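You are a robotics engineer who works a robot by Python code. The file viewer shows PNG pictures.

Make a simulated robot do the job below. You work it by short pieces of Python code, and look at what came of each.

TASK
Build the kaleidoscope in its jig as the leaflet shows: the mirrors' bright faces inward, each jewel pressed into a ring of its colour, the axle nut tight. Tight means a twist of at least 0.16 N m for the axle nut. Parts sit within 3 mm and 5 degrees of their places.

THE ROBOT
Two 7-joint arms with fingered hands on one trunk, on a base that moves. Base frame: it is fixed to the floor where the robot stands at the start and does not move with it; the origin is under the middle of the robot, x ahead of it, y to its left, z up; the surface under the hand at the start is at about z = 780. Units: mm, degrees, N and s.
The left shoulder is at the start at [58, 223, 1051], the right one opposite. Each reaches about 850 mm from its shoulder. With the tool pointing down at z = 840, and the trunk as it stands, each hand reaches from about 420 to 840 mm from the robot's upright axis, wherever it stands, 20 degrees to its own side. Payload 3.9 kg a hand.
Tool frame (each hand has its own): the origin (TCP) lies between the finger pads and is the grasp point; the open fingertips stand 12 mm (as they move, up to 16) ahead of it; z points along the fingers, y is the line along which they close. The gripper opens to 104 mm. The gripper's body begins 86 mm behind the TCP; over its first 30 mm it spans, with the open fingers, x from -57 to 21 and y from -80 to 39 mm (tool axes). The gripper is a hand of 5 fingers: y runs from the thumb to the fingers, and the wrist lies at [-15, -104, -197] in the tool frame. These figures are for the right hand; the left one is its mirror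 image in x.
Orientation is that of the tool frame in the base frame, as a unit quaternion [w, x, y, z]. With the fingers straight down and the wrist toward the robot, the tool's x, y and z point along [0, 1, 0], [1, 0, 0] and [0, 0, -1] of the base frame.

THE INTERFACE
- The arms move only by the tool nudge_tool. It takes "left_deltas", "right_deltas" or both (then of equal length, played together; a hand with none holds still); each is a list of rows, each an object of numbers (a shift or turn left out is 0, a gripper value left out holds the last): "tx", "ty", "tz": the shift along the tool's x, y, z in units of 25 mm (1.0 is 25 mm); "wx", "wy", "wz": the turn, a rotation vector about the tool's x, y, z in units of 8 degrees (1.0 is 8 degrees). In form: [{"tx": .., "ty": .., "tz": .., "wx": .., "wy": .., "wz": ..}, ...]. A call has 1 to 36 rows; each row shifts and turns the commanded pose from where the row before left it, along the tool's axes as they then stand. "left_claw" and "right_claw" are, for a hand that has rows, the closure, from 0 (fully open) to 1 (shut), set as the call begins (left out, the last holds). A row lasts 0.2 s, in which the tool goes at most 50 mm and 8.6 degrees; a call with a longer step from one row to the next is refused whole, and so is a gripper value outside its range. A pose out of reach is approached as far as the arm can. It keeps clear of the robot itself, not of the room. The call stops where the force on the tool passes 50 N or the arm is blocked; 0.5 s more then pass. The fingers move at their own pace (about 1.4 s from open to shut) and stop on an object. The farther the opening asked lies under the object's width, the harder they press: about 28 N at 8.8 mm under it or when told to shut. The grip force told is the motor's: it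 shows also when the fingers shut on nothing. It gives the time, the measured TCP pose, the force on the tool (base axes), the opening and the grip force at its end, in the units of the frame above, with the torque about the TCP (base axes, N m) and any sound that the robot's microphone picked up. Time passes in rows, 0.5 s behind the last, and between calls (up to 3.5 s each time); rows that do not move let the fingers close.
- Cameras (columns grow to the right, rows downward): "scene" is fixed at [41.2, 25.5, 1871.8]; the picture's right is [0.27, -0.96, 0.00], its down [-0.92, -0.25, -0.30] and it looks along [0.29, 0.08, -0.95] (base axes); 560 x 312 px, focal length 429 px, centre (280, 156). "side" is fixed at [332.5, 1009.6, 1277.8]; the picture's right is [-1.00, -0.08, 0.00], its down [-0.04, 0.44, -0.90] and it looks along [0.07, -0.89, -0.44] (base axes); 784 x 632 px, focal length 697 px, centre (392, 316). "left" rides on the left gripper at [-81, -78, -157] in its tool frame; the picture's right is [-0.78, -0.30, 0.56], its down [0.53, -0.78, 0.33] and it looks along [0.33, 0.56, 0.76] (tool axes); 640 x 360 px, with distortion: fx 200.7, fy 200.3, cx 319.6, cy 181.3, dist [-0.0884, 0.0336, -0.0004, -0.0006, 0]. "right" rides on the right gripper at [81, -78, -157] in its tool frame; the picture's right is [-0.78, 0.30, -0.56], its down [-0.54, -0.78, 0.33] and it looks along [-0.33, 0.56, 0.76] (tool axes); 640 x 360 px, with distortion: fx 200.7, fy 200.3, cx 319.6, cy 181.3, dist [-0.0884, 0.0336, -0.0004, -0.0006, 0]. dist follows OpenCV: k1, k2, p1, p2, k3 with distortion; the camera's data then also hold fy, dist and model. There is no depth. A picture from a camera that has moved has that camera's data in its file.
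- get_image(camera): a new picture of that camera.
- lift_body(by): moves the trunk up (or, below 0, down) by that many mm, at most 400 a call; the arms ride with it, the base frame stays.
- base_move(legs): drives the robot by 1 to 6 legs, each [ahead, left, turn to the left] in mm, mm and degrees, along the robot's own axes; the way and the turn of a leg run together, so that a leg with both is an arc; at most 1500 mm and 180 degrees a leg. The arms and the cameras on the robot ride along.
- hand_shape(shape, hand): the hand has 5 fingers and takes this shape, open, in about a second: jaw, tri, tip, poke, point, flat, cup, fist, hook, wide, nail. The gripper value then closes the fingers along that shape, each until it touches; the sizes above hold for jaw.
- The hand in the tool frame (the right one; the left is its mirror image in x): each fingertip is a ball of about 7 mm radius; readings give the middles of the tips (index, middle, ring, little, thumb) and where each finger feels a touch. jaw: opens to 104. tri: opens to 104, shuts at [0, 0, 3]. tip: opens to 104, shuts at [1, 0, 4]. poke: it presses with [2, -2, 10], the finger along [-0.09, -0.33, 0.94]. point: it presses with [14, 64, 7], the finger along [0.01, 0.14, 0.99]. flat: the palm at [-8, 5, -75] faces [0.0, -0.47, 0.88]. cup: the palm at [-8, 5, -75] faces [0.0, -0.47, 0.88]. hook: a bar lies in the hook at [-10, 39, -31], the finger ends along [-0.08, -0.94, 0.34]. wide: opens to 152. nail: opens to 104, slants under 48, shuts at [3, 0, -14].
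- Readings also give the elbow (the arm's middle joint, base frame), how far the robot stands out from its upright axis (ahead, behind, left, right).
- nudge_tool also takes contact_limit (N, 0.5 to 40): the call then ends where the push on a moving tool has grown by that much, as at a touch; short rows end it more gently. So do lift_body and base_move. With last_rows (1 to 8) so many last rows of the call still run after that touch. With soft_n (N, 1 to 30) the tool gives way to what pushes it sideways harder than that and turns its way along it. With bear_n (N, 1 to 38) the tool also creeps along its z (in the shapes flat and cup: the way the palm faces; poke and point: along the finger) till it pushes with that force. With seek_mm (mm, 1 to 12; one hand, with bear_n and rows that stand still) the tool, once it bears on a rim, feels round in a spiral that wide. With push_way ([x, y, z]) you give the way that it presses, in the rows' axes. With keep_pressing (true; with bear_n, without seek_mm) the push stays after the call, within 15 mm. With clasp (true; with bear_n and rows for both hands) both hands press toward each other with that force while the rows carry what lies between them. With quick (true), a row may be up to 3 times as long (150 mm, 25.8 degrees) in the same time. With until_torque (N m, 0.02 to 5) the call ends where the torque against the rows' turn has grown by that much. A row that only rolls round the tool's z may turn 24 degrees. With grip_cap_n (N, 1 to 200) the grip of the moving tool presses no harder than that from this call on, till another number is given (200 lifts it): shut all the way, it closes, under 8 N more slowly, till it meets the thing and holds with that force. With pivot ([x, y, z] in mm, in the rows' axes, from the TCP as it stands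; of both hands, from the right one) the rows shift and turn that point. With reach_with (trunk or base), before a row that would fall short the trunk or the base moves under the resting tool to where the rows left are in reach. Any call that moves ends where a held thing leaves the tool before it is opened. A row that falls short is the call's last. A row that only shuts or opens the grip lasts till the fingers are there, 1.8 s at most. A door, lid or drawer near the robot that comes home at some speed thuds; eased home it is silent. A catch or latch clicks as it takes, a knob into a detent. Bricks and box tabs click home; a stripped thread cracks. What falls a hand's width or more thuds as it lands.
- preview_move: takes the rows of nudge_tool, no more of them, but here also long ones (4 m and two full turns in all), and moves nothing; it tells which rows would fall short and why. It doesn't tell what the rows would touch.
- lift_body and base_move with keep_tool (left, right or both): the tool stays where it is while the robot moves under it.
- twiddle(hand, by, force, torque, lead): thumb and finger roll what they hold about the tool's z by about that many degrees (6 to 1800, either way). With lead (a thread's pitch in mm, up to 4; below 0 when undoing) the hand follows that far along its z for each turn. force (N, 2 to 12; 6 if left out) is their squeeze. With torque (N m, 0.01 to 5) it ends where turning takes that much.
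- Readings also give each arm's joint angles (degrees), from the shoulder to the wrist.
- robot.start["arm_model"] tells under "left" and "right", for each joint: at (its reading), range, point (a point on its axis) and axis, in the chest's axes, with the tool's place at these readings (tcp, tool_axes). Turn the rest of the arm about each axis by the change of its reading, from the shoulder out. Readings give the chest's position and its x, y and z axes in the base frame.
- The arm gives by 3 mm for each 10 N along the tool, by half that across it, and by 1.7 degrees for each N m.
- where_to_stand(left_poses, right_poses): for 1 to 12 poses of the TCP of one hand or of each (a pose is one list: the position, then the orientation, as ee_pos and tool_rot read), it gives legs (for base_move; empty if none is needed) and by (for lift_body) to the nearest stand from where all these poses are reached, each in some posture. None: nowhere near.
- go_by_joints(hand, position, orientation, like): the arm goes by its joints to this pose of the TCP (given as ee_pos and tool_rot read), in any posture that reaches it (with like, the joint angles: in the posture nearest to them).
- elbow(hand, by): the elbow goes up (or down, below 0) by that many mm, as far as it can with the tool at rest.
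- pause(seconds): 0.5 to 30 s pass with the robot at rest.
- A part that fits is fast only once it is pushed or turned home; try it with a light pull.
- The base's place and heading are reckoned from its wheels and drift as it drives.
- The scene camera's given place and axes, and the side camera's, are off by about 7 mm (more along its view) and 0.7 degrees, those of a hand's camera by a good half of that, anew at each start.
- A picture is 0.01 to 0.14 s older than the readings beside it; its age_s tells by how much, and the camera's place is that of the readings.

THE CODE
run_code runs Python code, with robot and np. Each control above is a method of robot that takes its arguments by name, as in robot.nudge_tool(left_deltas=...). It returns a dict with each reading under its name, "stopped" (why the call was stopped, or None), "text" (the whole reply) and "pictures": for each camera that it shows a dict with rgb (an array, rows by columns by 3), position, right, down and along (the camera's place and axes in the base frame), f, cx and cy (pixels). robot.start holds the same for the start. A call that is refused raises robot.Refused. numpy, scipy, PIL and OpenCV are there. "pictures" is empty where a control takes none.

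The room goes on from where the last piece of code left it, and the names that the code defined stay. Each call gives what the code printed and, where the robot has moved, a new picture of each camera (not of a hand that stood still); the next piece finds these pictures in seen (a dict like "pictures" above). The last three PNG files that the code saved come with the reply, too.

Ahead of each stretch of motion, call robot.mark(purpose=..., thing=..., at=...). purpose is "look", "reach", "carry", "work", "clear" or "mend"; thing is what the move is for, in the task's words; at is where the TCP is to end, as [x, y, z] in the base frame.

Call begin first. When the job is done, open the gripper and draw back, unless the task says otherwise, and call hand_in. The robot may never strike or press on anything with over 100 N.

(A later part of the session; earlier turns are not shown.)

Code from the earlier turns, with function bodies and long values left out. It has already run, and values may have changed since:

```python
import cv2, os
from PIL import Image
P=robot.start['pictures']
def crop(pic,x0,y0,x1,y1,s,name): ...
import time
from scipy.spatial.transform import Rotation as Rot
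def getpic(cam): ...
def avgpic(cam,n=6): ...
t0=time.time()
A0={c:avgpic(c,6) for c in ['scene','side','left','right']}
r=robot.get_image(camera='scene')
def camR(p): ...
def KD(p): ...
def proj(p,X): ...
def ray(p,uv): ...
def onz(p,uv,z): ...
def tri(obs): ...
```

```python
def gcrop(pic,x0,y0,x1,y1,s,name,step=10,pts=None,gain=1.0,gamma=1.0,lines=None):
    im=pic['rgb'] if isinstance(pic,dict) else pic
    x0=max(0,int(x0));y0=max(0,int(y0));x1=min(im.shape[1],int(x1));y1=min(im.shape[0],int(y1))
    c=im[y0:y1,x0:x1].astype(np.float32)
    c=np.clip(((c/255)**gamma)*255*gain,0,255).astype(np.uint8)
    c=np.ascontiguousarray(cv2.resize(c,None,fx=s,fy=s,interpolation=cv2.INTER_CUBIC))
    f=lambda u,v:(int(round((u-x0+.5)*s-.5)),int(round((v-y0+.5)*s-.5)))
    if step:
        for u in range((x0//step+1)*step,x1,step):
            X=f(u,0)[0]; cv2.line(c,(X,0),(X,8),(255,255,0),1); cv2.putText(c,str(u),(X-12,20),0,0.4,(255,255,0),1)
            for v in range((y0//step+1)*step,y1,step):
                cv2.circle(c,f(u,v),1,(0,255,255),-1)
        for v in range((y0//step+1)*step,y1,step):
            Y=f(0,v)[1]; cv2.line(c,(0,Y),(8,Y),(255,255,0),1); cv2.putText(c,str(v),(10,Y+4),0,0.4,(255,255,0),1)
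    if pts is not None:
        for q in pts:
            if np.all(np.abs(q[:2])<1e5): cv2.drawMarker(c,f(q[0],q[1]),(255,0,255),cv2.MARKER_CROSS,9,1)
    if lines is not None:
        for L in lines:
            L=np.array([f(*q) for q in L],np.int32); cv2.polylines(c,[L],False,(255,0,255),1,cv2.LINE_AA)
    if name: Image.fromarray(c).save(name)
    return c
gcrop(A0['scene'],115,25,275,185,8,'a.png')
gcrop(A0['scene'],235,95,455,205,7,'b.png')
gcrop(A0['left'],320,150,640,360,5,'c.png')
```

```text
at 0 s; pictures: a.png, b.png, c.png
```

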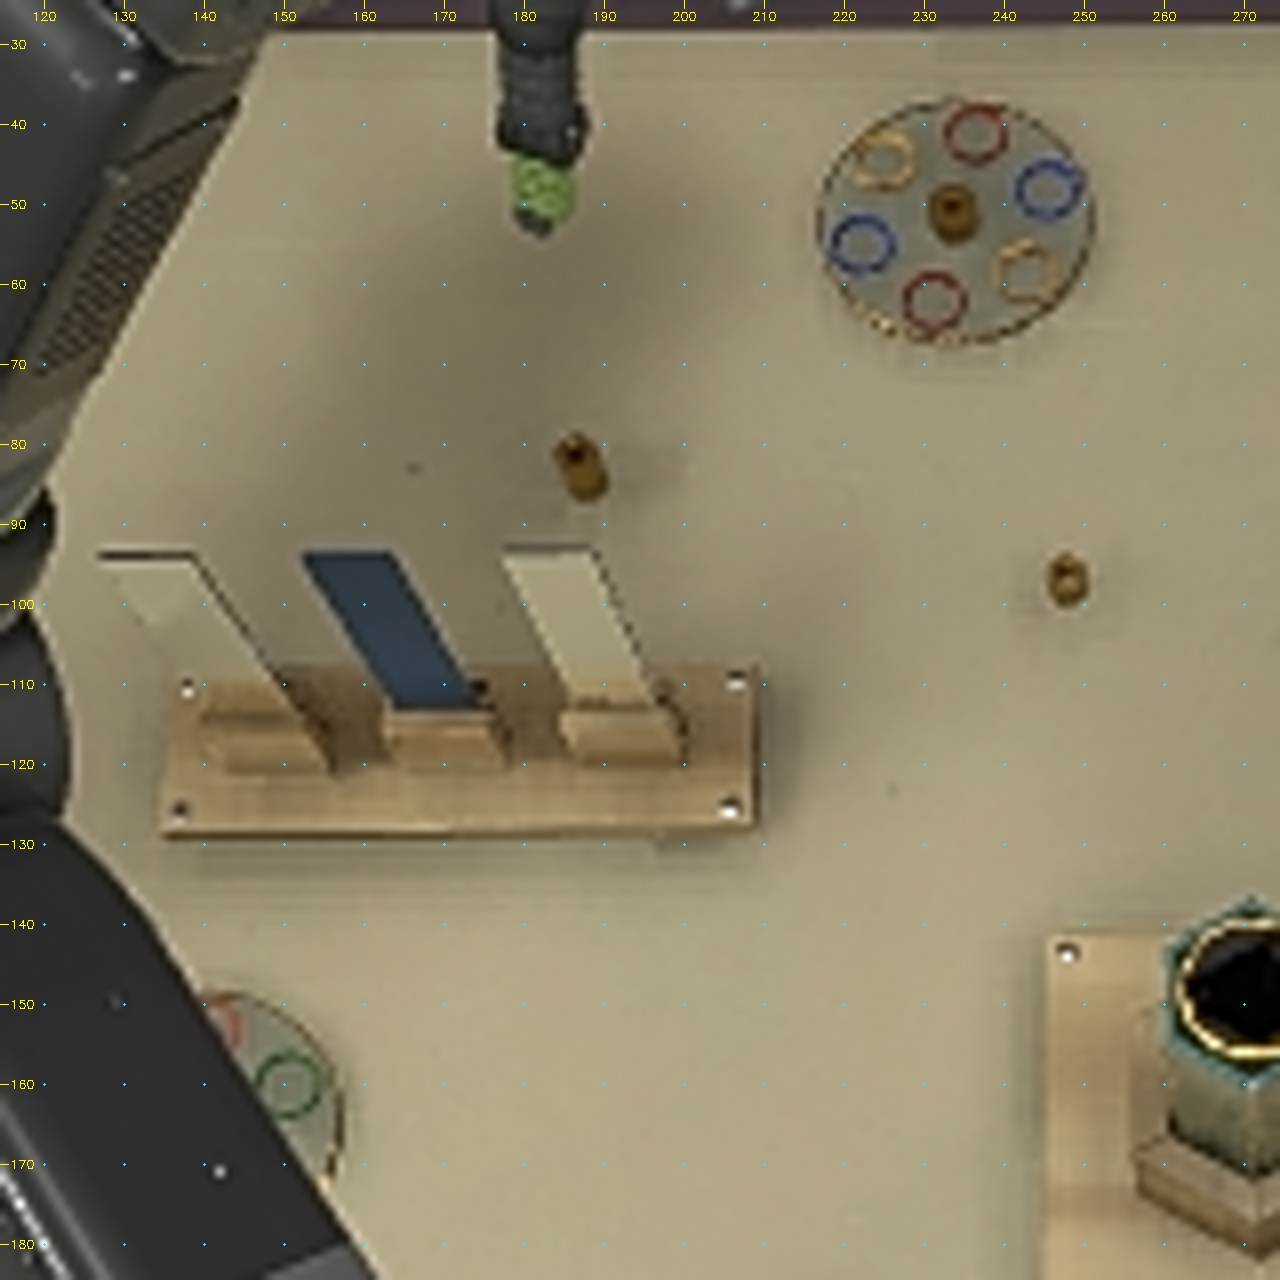

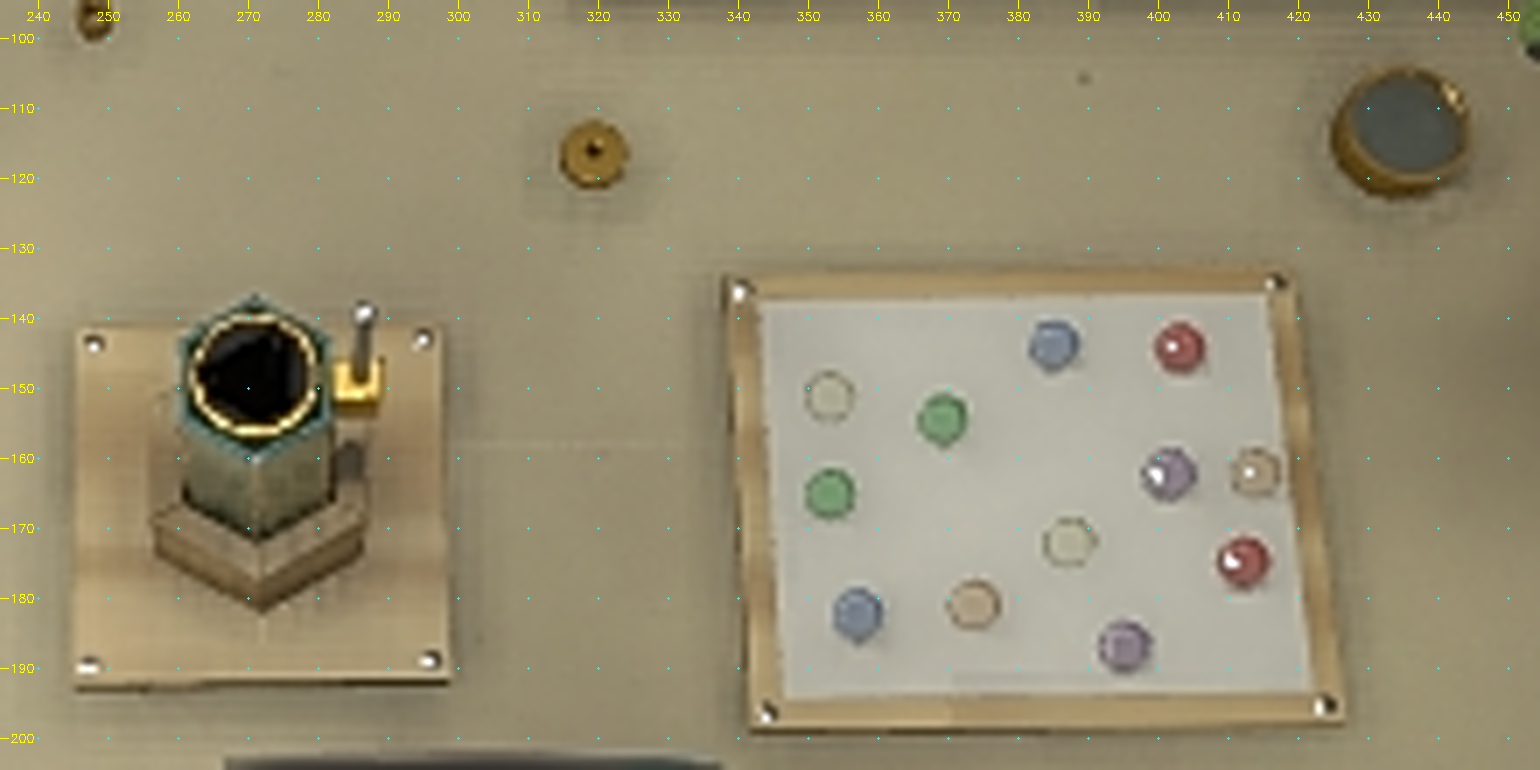

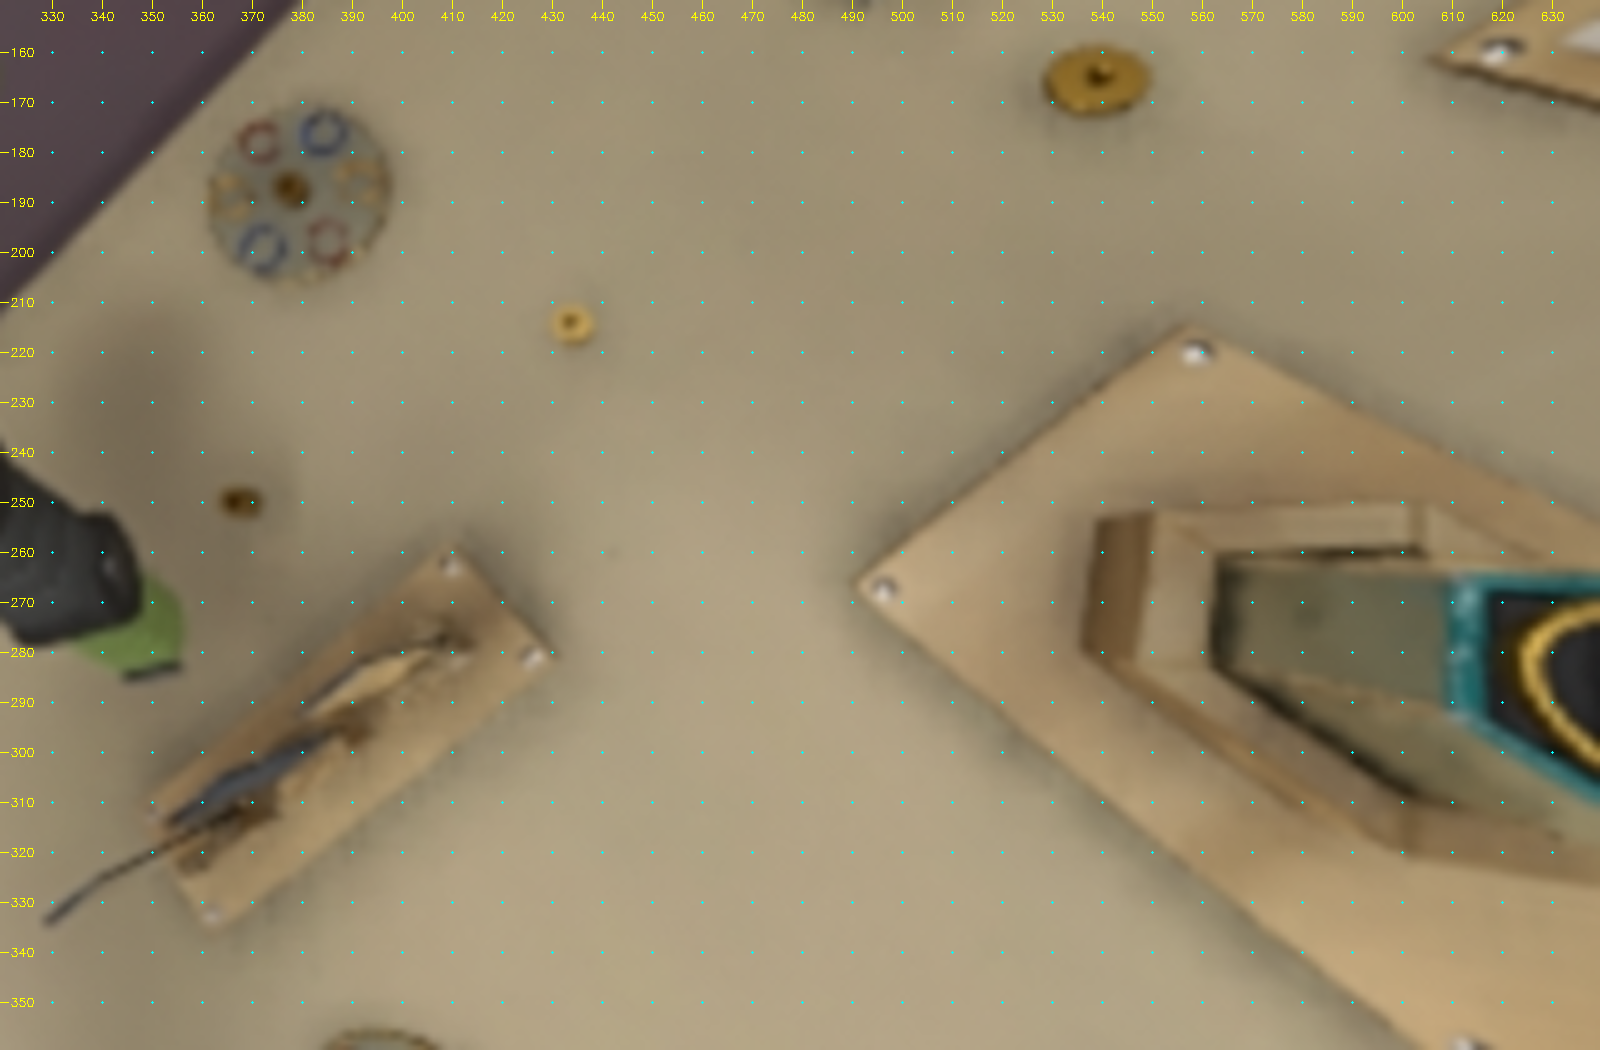

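```python
gcrop(A0['right'],0,170,310,360,5,'a.png')
gcrop(A0['side'],280,190,510,390,6,'b.png')
gcrop(A0['side'],310,310,570,570,5,'c.png')
```

```text
at 0 s; pictures: a.png, b.png, c.png
```

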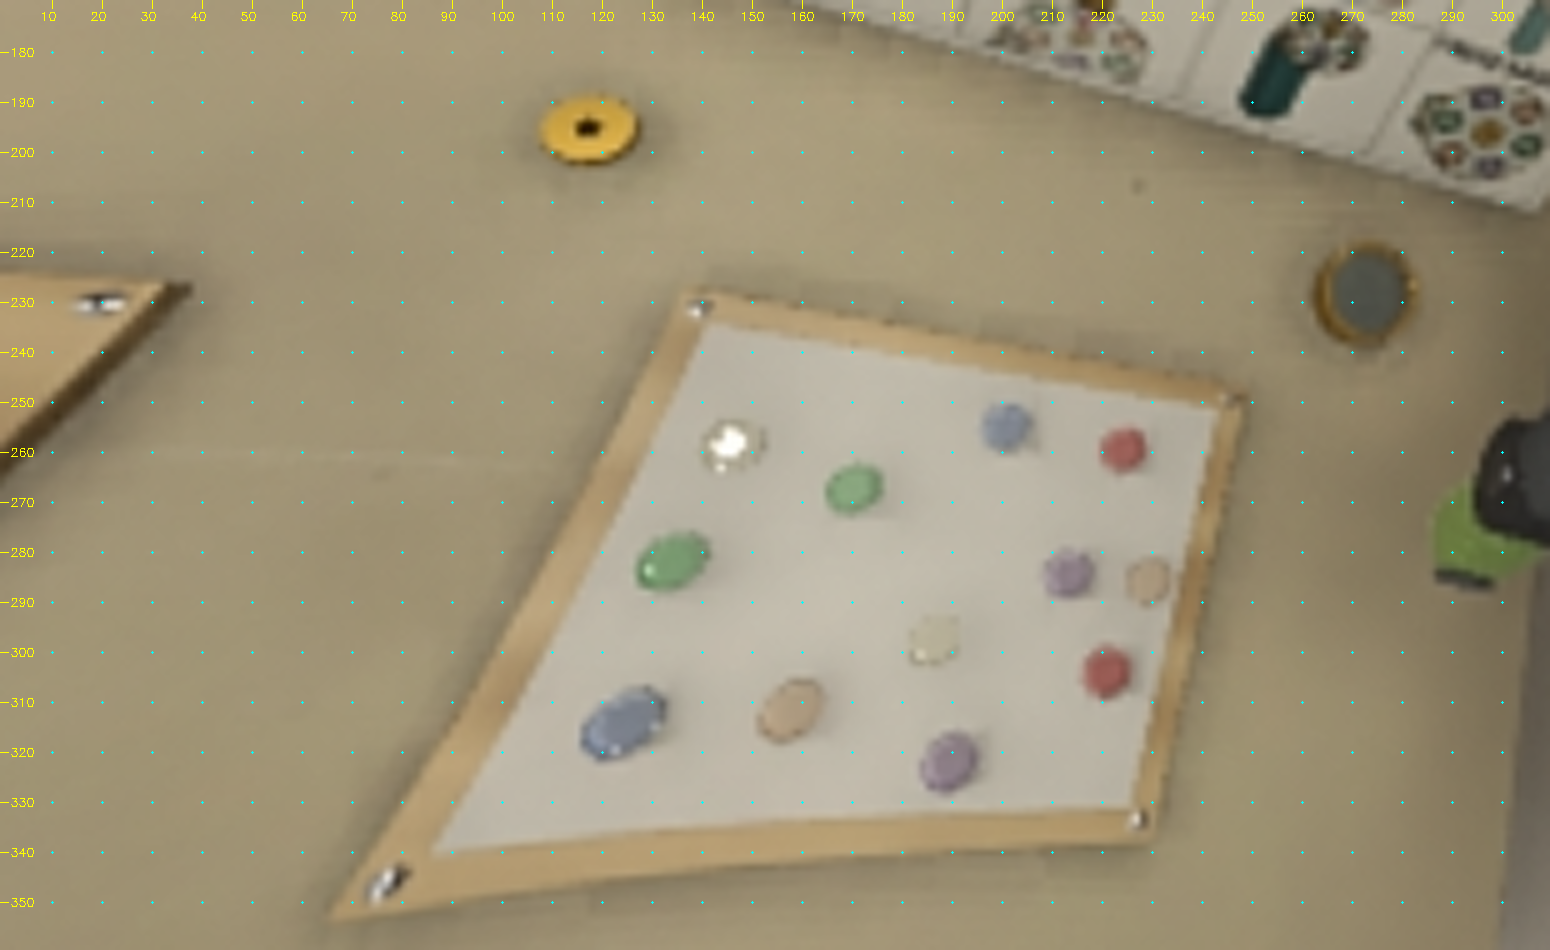

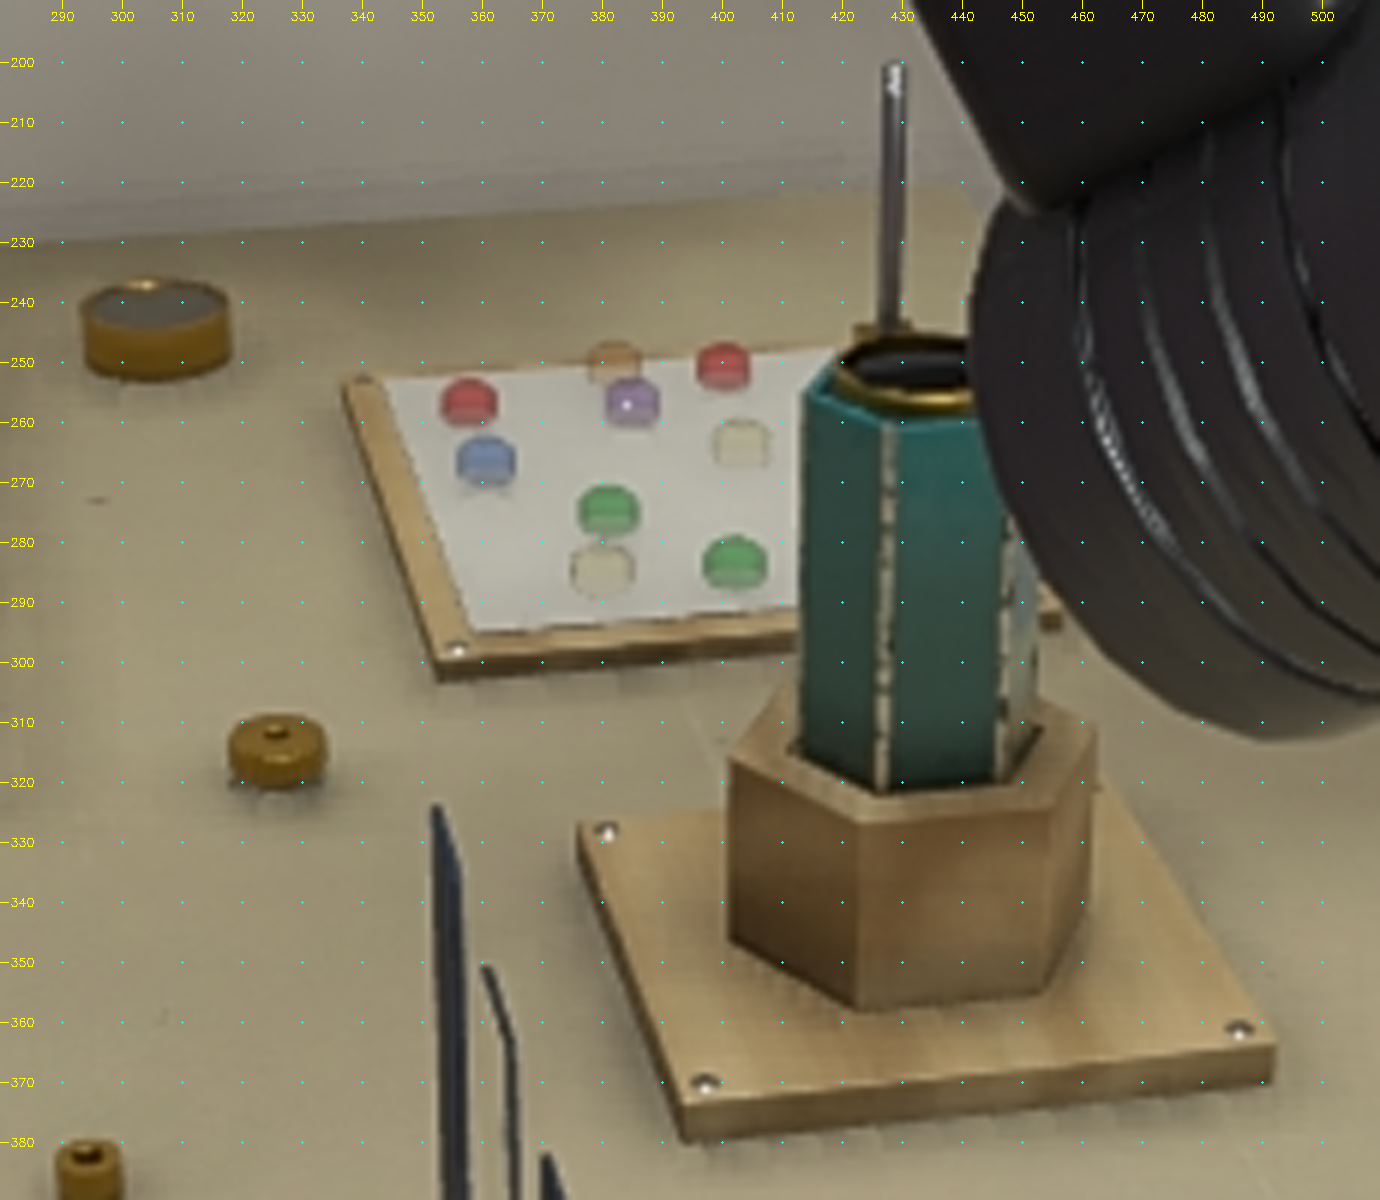

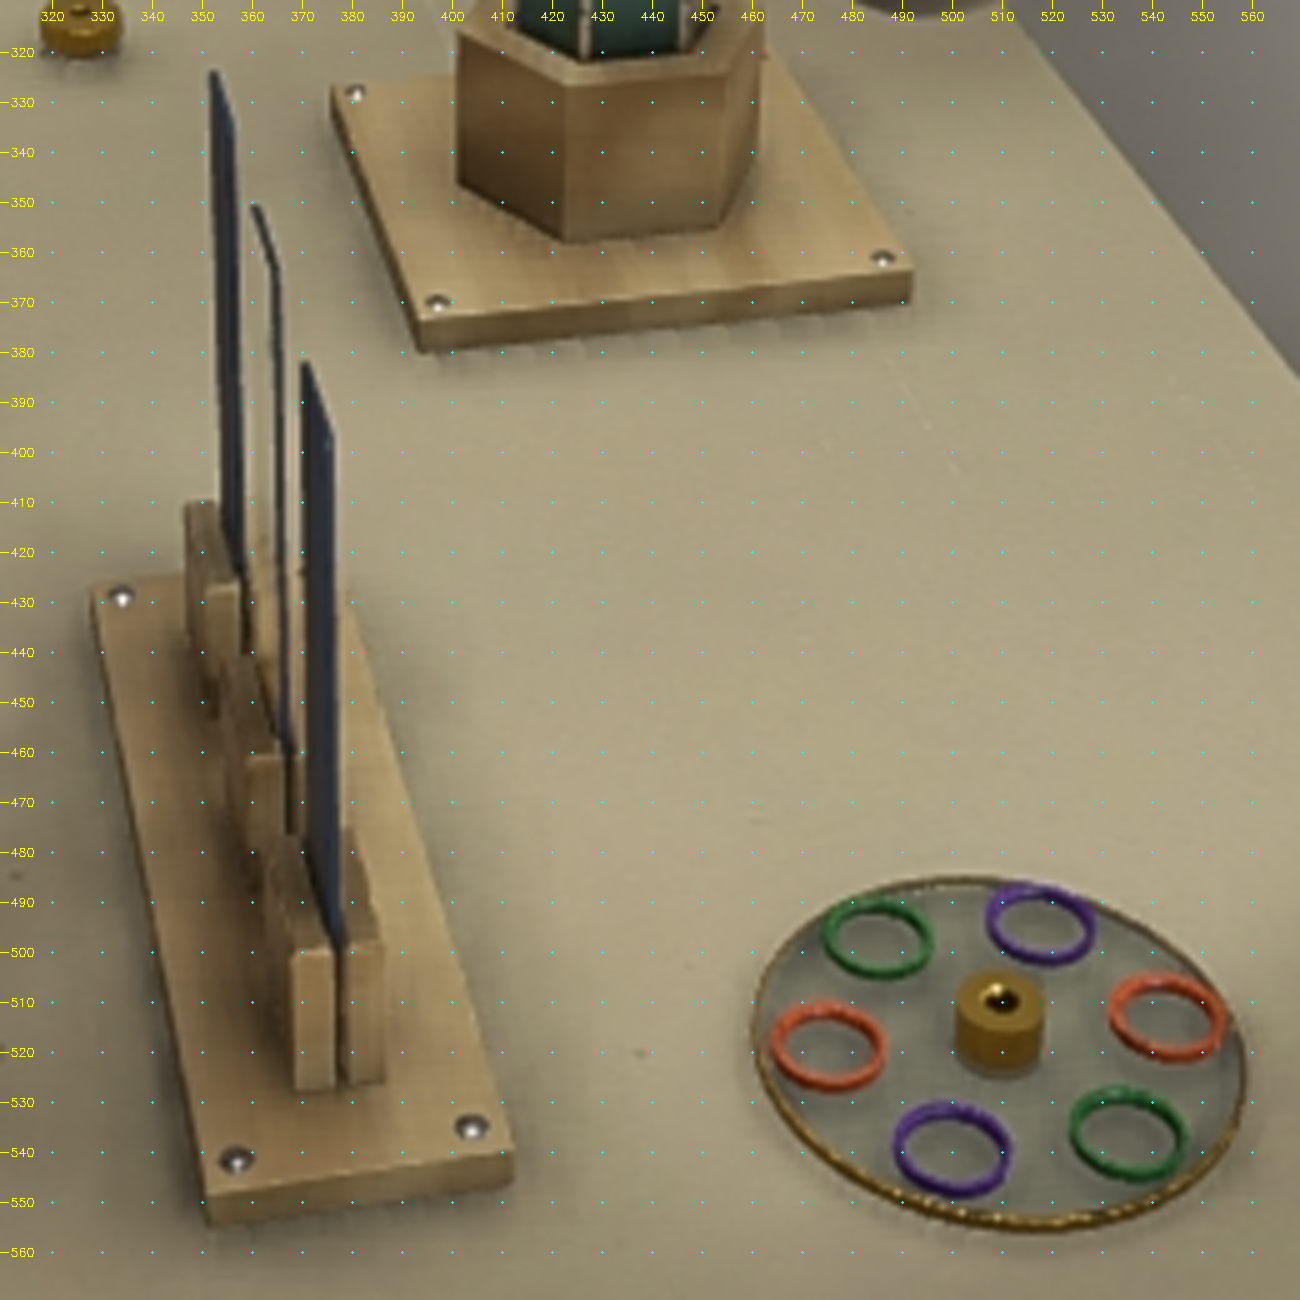

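```python
from scipy.optimize import least_squares
OBS=[]  # (cam name, pic, landmark, uv, sigma)
def addobs(cam,pic,d,sig=0.5):
    for k,uv in d.items(): OBS.append((cam,pic,k,np.array(uv,float),sig))
addobs('scene',A0['scene'],dict(jFL=(248.0,143.6),jFR=(295.1,143.0),jNL=(247.2,189.6),jNR=(296.0,188.9),
 rFL=(137.9,110.8),rFR=(206.6,109.6),rNL=(137.0,125.7),rNR=(205.6,125.3),
 tFL=(340.2,136.0),tFR=(416.9,134.9),tNL=(344.4,196.2),tNR=(423.8,195.4),
 nut=(319.3,116.0),ssp=(247.8,96.0),lsp=(186.4,81.2),hub1=(233.6,50.2),
 d1RF=(236.4,41.2),d1BR=(245.5,48.1),d1YN=(242.8,58.5),d1RN=(231.2,62.1),d1BL=(222.3,55.0),d1YF=(224.9,44.5),
 axle=(286.5,139.2),cap=(435.7,111.8),m1L=(126.8,93.8),m1R=(138.3,93.9),m2L=(152.3,93.8),m2R=(163.3,93.7),m3L=(177.5,93.0),m3R=(188.5,93.0),
 speck=(389.4,105.6),d2G=(150.5,160.2)),0.35)
addobs('side',A0['side'],dict(jFR=(381.0,328.2),jFL=(397.1,370.2),jNL=(486.1,361.2),rFR=(334.0,428.9),rFL=(357.0,541.7),rNL=(403.9,535.0),
 tFL=(356.0,297.8),tFR=(340.0,253.0),nut=(325.7,311.8),ssp=(294.2,382.2),axle=(428.7,201),cap=(305.6,240.5),
 m3R=(352.2,324),m3L=(356,335.5),m2R=(360.4,350.8),m2L=(365,363),m1R=(370.4,382.2),m1L=(375.8,397),
 lsp=(265.8,457.2),hub1=(178.6,409.6),d1RF=(151.2,415.4),d1BR=(172.6,402),d1YN=(200.1,402),d1RN=(207.8,415.6),d1BL=(186.8,430.2),d1YF=(157.8,429.8),speck=(296,273),d2G=(517,494.5)),0.4)
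OBS=[o for o in OBS if o[2]!='d2G']
addobs('left',A0['left'],dict(jFL=(496.5,267.3),jFR=(558.8,220),rFR=(409.5,262.3),rNR=(426.3,281),rFL=(350,313),rNL=(362,332.8),tFL=(619.5,159.5),
 nut=(539.4,165),ssp=(433.6,213.8),lsp=(366.3,249.7),hub1=(377,187),d1RF=(371.3,178),d1BR=(384.2,176.2),d1YN=(391.5,185.8),d1RN=(385.2,197.8),d1BL=(372.2,199.4),d1YF=(365.2,189.5),m1L=(328.8,334)),0.5)
addobs('right',A0['right'],dict(jFR=(19.5,230.2),tFL=(139.2,231.2),tFR=(245,249.3),tNL=(77.5,346),tNR=(227.2,333.3),nut=(117.2,195),cap=(273.5,227.5),speck=(227,206.6)),0.5)
CAMS=['scene','side','left','right']
CORR={c:np.zeros(6) for c in CAMS}
def corr(p,cam,c=None):
    c=CORR[cam] if c is None else c
    R=camR(p); q=dict(p); R2=R@Rot.from_rotvec(np.radians(c[3:])).as_matrix()
    q['position']=np.array(p['position'])+R@c[:3]; q['right'],q['down'],q['along']=R2.T
    return q
LM={}
KNOWN={}  # landmark -> (xyz, sigma)
EXTRA=[]
def BA(verbose=True):
    global CORR,LM
    names=sorted({o[2] for o in OBS}); 
    cnt={n:sum(o[2]==n for o in OBS) for n in names}
    X0=[]
    for n in names:
        ob=[(corr(o[1],o[0]),o[3]) for o in OBS if o[2]==n]
        if n in KNOWN: X0.append(np.array(KNOWN[n][0],float))
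        elif len(ob)>1: X0.append(tri(ob)[0])
        else: X0.append(onz(ob[0][0],ob[0][1],790)[0])
    idx={n:i for i,n in enumerate(names)}
    groups={}
    for o in OBS: groups.setdefault((o[0],id(o[1])),[]).append(o)
    def res(x,parts=False):
        C={c:x[6*i:6*i+6] for i,c in enumerate(CAMS)}; X=x[24:].reshape(-1,3); r=[];det=[]
        for (cam,_),g in groups.items():
            p=corr(g[0][1],cam,C[cam]); uv=proj(p,X[[idx[o[2]] for o in g]])
            e=uv-np.array([o[3] for o in g]); r.append((e/np.array([o[4] for o in g])[:,None]).ravel())
            det+=[(cam,o[2],ee) for o,ee in zip(g,e)]
        for c in CAMS:
            s=np.array([4,4,6,.45,.45,.45]) if c in('scene','side') else np.array([2.3,2.3,3,.25,.25,.25])
            r.append(C[c]/s)
        for n,(v,s) in KNOWN.items():
            if n in idx: r.append((X[idx[n]]-v)/np.array(s))
        for n in names:
            if cnt[n]==1 and n not in KNOWN: r.append([(X[idx[n]][2]-790)/30])
        g=lambda n:X[idx[n]]
        for grp in [['jFL','jFR','jNL','jNR'],['rFL','rFR','rNL','rNR'],['tFL','tFR','tNL','tNR'],['d1RF','d1BR','d1YN','d1RN','d1BL','d1YF'],['m1L','m1R','m2L','m2R','m3L','m3R']]:
            z=np.array([g(n)[2] for n in grp]); r.append((z-z.mean())/0.2)
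        for f in EXTRA: r.append(np.atleast_1d(f(g)))
        return det if parts else np.concatenate([np.ravel(a) for a in r])
    x0=np.r_[np.concatenate([CORR[c] for c in CAMS]),np.ravel(X0)]
    s=least_squares(res,x0,loss='soft_l1',f_scale=2)
    CORR={c:s.x[6*i:6*i+6] for i,c in enumerate(CAMS)}; LM={n:s.x[24:].reshape(-1,3)[idx[n]] for n in names}
    if verbose:
        cov=np.linalg.inv(s.jac.T@s.jac); sd=np.sqrt(np.diag(cov))
        for i,c in enumerate(CAMS): print(c,CORR[c],sd[6*i:6*i+6])
        for n in names: print(n,LM[n],sd[24+3*idx[n]:27+3*idx[n]])
        print('cost',s.cost,[(c,n,np.round(e,1)) for c,n,e in res(s.x,True) if np.abs(e).max()>0.9])
BA()
```

```text
scene [3.9  1.25 4.64 0.09 0.51 0.54] [3.64 2.98 3.75 0.16 0.18 0.15]
side [-2.46  0.08 -0.05 -0.17  0.32  0.04] [2.78 2.93 4.28 0.13 0.15 0.17]
left [-0.35  2.31  1.21 -0.2  -0.09  0.04] [1.86 2.04 2.07 0.19 0.18 0.16]
right [ 1.53 -0.48 -1.88  0.16  0.04 -0.14] [2.13 1.97 2.3  0.22 0.21 0.18]
axle [355.87  84.63 993.98] [2.07 2.16 2.55]
cap [ 605.65 -272.82  797.84] [2.97 3.28 3.73]
d1BL [633.07 342.99 782.05] [2.62 2.37 3.24]
d1BR [672.05 284.87 782.05] [2.73 2.34 3.25]
d1RF [687.58 316.6  782.08] [2.79 2.38 3.25]
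d1RN [617.6  311.19 782.07] [2.56 2.32 3.24]
d1YF [667.93 345.64 782.11] [2.73 2.41 3.25]
d1YN [637.04 282.22 782.07] [2.61 2.31 3.24]
hub1 [652.34 313.9  790.75] [2.67 2.37 3.27]
jFL [390.44 196.06 789.82] [2.21 2.1  3.19]
jFR [423.96  74.96 789.84] [2.25 2.2  3.2 ]
jNL [268.8  162.33 789.87] [2.27 2.22 3.2 ]
jNR [302.83  41.58 789.84] [2.4  2.33 3.2 ]
lsp [519.3  408.85 799.83] [2.36 2.45 3.13]
m1L [389.85 486.15 934.78] [2.11 2.5  2.53]
m1R [397.19 460.95 934.68] [2.11 2.47 2.53]
m2L [406.01 427.44 934.82] [2.1  2.41 2.54]
m2R [413.36 402.99 934.73] [2.09 2.36 2.53]
m3L [422.17 370.66 934.73] [2.09 2.32 2.54]
m3R [429.41 345.08 934.76] [2.09 2.28 2.54]
nut [515.55  29.6  791.92] [2.39 2.25 3.3 ]
rFL [406.2  512.84 786.95] [2.31 2.68 3.11]
rFR [456.36 332.8  786.91] [2.26 2.32 3.11]
rNL [362.21 500.16 786.93] [2.28 2.65 3.11]
rNR [411.54 320.48 786.94] [2.29 2.27 3.11]
speck [ 600.97 -150.73  779.72] [2.81 2.77 3.61]
ssp [524.63 234.75 787.92] [2.36 2.2  3.23]
tFL [475.87 -38.27 787.  ] [2.37 2.39 3.41]
tFR [ 531.56 -236.57  787.07] [2.71 3.03 3.42]
tNL [316.4  -83.33 787.05] [2.39 2.44 3.41]
tNR [ 371.22 -280.96  787.04] [2.55 3.17 3.42]
cost 17.567654971700904 []
at 0 s; pictures: none, as the robot has not moved
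```

```python
TH=np.degrees(np.arctan2(*((LM['jFL']-LM['jNL']+LM['jFR']-LM['jNR'])[[1,0]])))
print('TH',TH)
def Rz(a): return Rot.from_euler('z',a,degrees=True).as_matrix()
def toT(X): return np.array(X)@Rz(TH)
def frT(X): return np.array(X,float)@Rz(TH).T
sc=corr(A0['scene'],'scene'); sd_=corr(A0['side'],'side'); lc=corr(A0['left'],'left'); rc=corr(A0['right'],'right')
for n in ['axle','cap','hub1','lsp','ssp','nut','m1L','m1R','m2L','m2R','m3L','m3R','jFL','jFR','jNL','jNR','tFL','tNR']: print(n,toT(LM[n]))
print('table corners',toT(onz(sc,[(63,231),(497,226),(75,160),(150,28),(315,27),(472,110)],780)))
print('side',toT(onz(sd_,[(160,232),(438,221),(54,628),(760,630)],780)))
print('leaflet bottom',toT(onz(sc,[(316,93),(455,92)],780)))
print('leaflet top', toT(tri([(sd_,(154,163)),(lc,(417,30))])[0]), toT(tri([(sd_,(179,108)),(rc,(371,125))])[0]))
print('disc2 hub',toT(onz(sd_,[(509.7,509.5)],790.7)))
print('d2 rings',toT(onz(sd_,[(485,497.3),(517.6,494.4),(543,513),(535,536.4),(499.8,539.5),(475,518.8)],782)))
J0=dict(Y1=(353,151),G1=(369.2,154.3),B1=(385.1,143.7),R1=(403.1,144.1),G2=(353.1,165),P1=(401.5,162.2),O1=(413.8,162),Y2=(387.3,171.8),R2=(412.1,174.8),B2=(357.1,182.2),O2=(373.6,180.8),P2=(395.2,186.8))
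JR=dict(Y1=(146.2,258.7),G1=(170.3,267.2),B1=(201,255),R1=(224.2,259.5),G2=(134.1,281.7),P1=(213.5,284.2),O1=(229.2,285.6),Y2=(186.3,297.5),R2=(220.9,303.8),B2=(124.3,314.1),O2=(157.6,311.5),P2=(189.5,321.8))
JS=dict(Y1=(380.2,284.7),G1=(381.1,274.7),B1=(360.6,266.5),R1=(357.8,256.7),G2=(402.1,283.4),P1=(385,256.7),O1=(382,250.7),Y2=(403.4,263.8),R2=(400.3,250.7))
JW={}
for k in J0:
    ob=[(sc,J0[k]),(rc,JR[k])]+([(sd_,JS[k])] if k in JS else [])
    X,e=tri(ob); JW[k]=X; print(k,X,toT(X),np.abs(e).max())
# tube top
tc=(LM['jFL']+LM['jFR']+LM['jNL']+LM['jNR'])/4
print('jig centre',tc,toT(tc))
print('ring top',tri([(sc,(271,148)),(sd_,(433,250.3))]))
gcrop(A0['scene'],250,128,300,170,24,'a.png',step=5,gamma=0.45)
gcrop(A0['scene'],0,0,560,312,3,'b.png',step=20)
```

```text
TH 15.451954821075448
axle [365.56 -13.24 993.98]
cap [ 511.07 -424.32  797.84]
hub1 [712.39 128.75 790.75]
lsp [609.46 255.72 799.83]
ssp [568.21  86.49 787.92]
nut [ 504.8  -108.83  791.92]
m1L [505.29 364.71 934.78]
m1R [505.65 338.46 934.68]
m2L [505.22 303.82 934.82]
m2R [505.79 278.29 934.73]
m3L [505.66 244.78 934.73]
m3R [505.83 218.2  934.76]
jFL [428.56  84.95 789.82]
jFR [428.61 -40.7  789.84]
jNL [302.34  84.85 789.87]
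jNR [302.96 -40.6  789.84]
tFL [ 448.48 -163.67  787.  ]
tNR [ 282.94 -369.71  787.04]
table corners [[ 203.    547.55  780.  ]
 [ 203.41 -549.07  780.  ]
 [ 389.93  542.48  780.  ]
 [ 794.68  376.99  780.  ]
 [ 794.18 -108.54  780.  ]
 [ 523.83 -533.22  780.  ]]
side [[ 805.84 -581.33  780.  ]
 [ 210.23 -542.16  780.  ]
 [ 792.83  428.55  780.  ]
 [ 208.84  543.14  780.  ]]
leaflet bottom [[ 579.6  -103.42  780.  ]
 [ 579.12 -493.61  780.  ]]
leaflet top [ 729.46  -99.62 1041.88] [ 728.94 -519.26 1044.33]
disc2 hub [[371.25 375.06 790.7 ]]
d2 rings [[386.51 343.49 782.  ]
 [351.32 345.65 782.  ]
 [335.7  377.27 782.  ]
 [355.87 406.73 782.  ]
 [391.01 404.18 782.  ]
 [406.26 372.24 782.  ]]
Y1 [439.57 -78.92 793.93] [ 402.65 -193.18  793.93] 0.21
G1 [ 441.59 -121.9   794.2 ] [ 393.15 -235.15  794.2 ] 0.21
B1 [ 482.15 -157.68  793.6 ] [ 422.71 -280.44  793.6 ] 0.14
R1 [ 492.83 -203.84  794.27] [ 420.71 -327.77  794.27] 0.21
G2 [402.09 -86.82 794.16] [ 364.43 -190.81  794.16] 0.23
P1 [ 442.24 -208.75  793.95] [ 370.64 -319.03  793.95] 0.14
O1 [ 450.72 -239.41  794.08] [ 370.64 -350.84  794.08] 0.14
Y2 [ 405.89 -176.43  794.34] [ 344.21 -278.2   794.34] 0.35
R2 [ 415.29 -240.83  794.55] [ 336.12 -342.77  794.55] 0.18
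B2 [ 358.98 -106.05  796.01] [ 317.75 -197.86  796.01] 0.19
O2 [ 373.34 -146.57  796.44] [ 320.8  -240.74  796.44] 0.11
P2 [ 372.36 -203.66  794.96] [ 304.64 -295.51  794.96] 0.07
jig centre [346.51 118.73 789.84] [365.62  22.12 789.84]
ring top (array([347.15, 117.9 , 934.88]), [array([ 0.1 , -0.27]), array([0.45, 0.17])])
at 0 s; pictures: a.png, b.png
```

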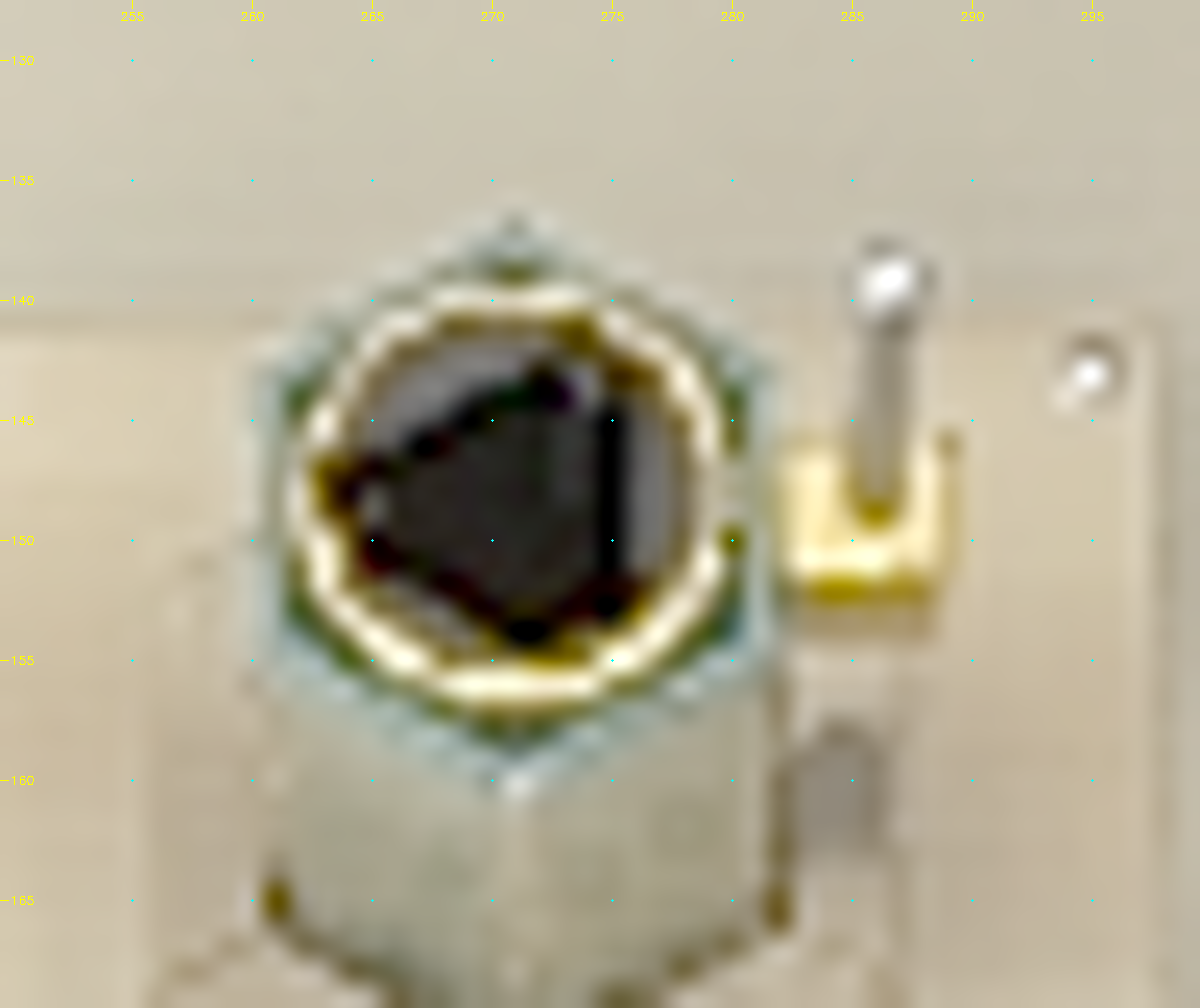

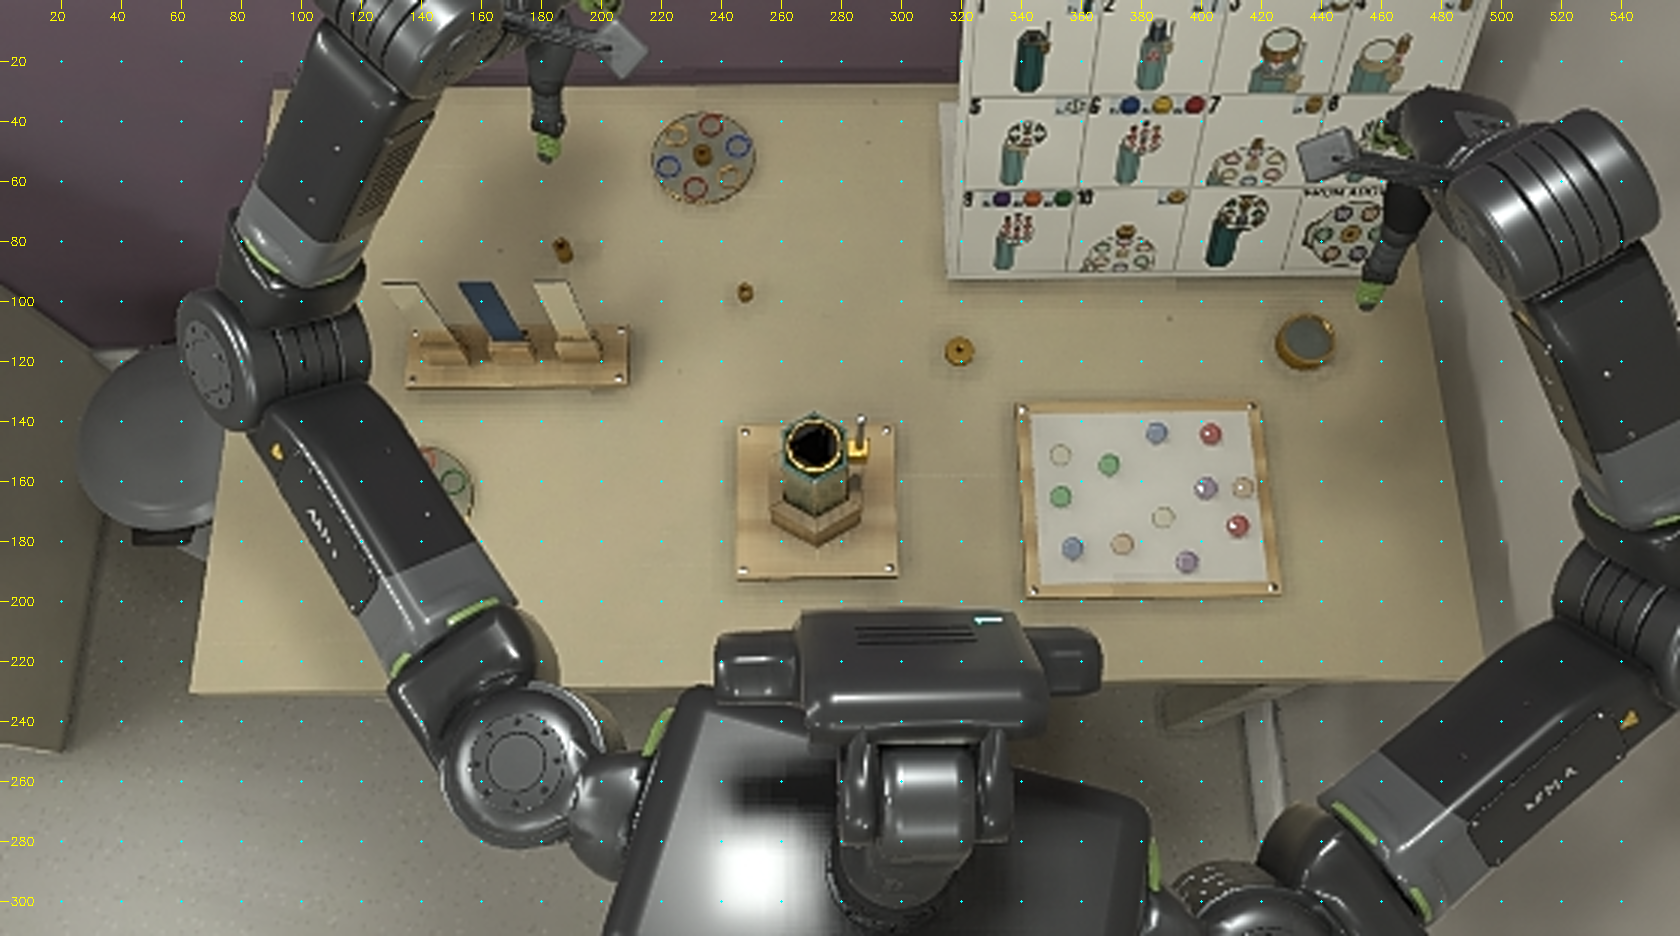

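```python
AM=robot.start['arm_model']
def rod(a,t):
    K=np.array([[0,-a[2],a[1]],[a[2],0,-a[0]],[-a[1],a[0],0]]); return np.eye(3)+np.sin(t)*K+(1-np.cos(t))*K@K
ARM={}
for h in AM:
    m=AM[h]; ax=np.array(m['axis']); ax/=np.linalg.norm(ax,axis=1)[:,None]
    ARM[h]=dict(at=np.array(m['at']),rg=np.array(m['range']),pt=np.array(m['point']),ax=ax,tcp=np.array(m['tcp']),R=np.array(m['tool_axes']).T)
def fk(h,q,full=False):
    m=ARM[h]; R=np.eye(3); t=np.zeros(3); pts=[];axs=[]
    for i in range(7):
        pts.append(R@m['pt'][i]+t); axs.append(R@m['ax'][i])
        Ri=rod(m['ax'][i],np.radians(q[i]-m['at'][i])); ti=m['pt'][i]-Ri@m['pt'][i]
        t=R@ti+t; R=R@Ri
    p=R@m['tcp']+t; Rt=R@m['R']
    return (p,Rt,np.array(pts),np.array(axs)) if full else (p,Rt)
def ik(h,p,R,q0,it=60,cen=0.05):
    m=ARM[h]; q=np.array(q0,float); lo,hi=m['rg'].T; mid=(lo+hi)/2; half=(hi-lo)/2
    for k in range(it):
        pp,RR,pts,axs=fk(h,q,True)
        e=np.r_[p-pp,200*Rot.from_matrix(R@RR.T).as_rotvec()]
        Jm=np.r_[np.cross(axs,pp-pts).T,200*axs.T]
        g=-((q-mid)/half)**7*cen*(1 if k<it-10 else 0)
        Jp=Jm.T@np.linalg.inv(Jm@Jm.T+100*np.eye(6))
        dq=Jp@e+(np.eye(7)-Jp@Jm)@g
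        dq*=min(1,0.3/max(1e-9,np.abs(dq).max())); q=np.clip(q+np.degrees(dq),lo,hi)
    pp,RR,pts,axs=fk(h,q,True)
    err=np.linalg.norm(np.r_[p-pp,200*Rot.from_matrix(R@RR.T).as_rotvec()])
    return q,err,np.minimum(q-lo,hi-q).min(),pts
RD=np.array([[0,1,0],[1,0,0],[0,0,-1.]]).T
def Rdown(yawT): return Rz(TH+yawT)@RD     # yaw in table axes
def quat(R):
    q=Rot.from_matrix(R).as_quat(); return [q[3],q[0],q[1],q[2]]
def q2R(q): return Rot.from_quat([q[1],q[2],q[3],q[0]]).as_matrix()
S0=robot.start
chP=np.array(S0['chest position']); chR=np.array(S0['chest axes']).T
p,R=fk('left',S0['left_joint angles']); print(chR@p+chP, chR@R)
def pose(u,v,z,yaw): return list(frT([u,v,z]))+quat(Rdown(yaw))
Lp=[pose(505,351,925,0),pose(505,231,980,0),pose(365,22,1090,30),pose(365,22,940,30),pose(365,22,1090,-90),pose(365,22,940,-90),pose(365,22,1090,-30),pose(712,129,790,0),pose(371,375,790,0),pose(365,-13,1010,-20),pose(609,256,795,0)]
Rp=[pose(511,-424,790,0),pose(365,22,990,30),pose(305,-295,795,0),pose(318,-198,795,0),pose(330,-13,960,0),pose(505,-109,790,0),pose(365,-13,1010,0)]
r=robot.where_to_stand(left_poses=Lp,right_poses=Rp); print(r['text'])
```

```text
[ 495.52  325.62 1128.26] [[-0.  1. -0.]
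 [ 1.  0. -0.]
 [-0. -0. -1.]]
legs: [[-75.0, -75.0, 0.0]]
by: -100.0
at 0 s; pictures: scene, side
```

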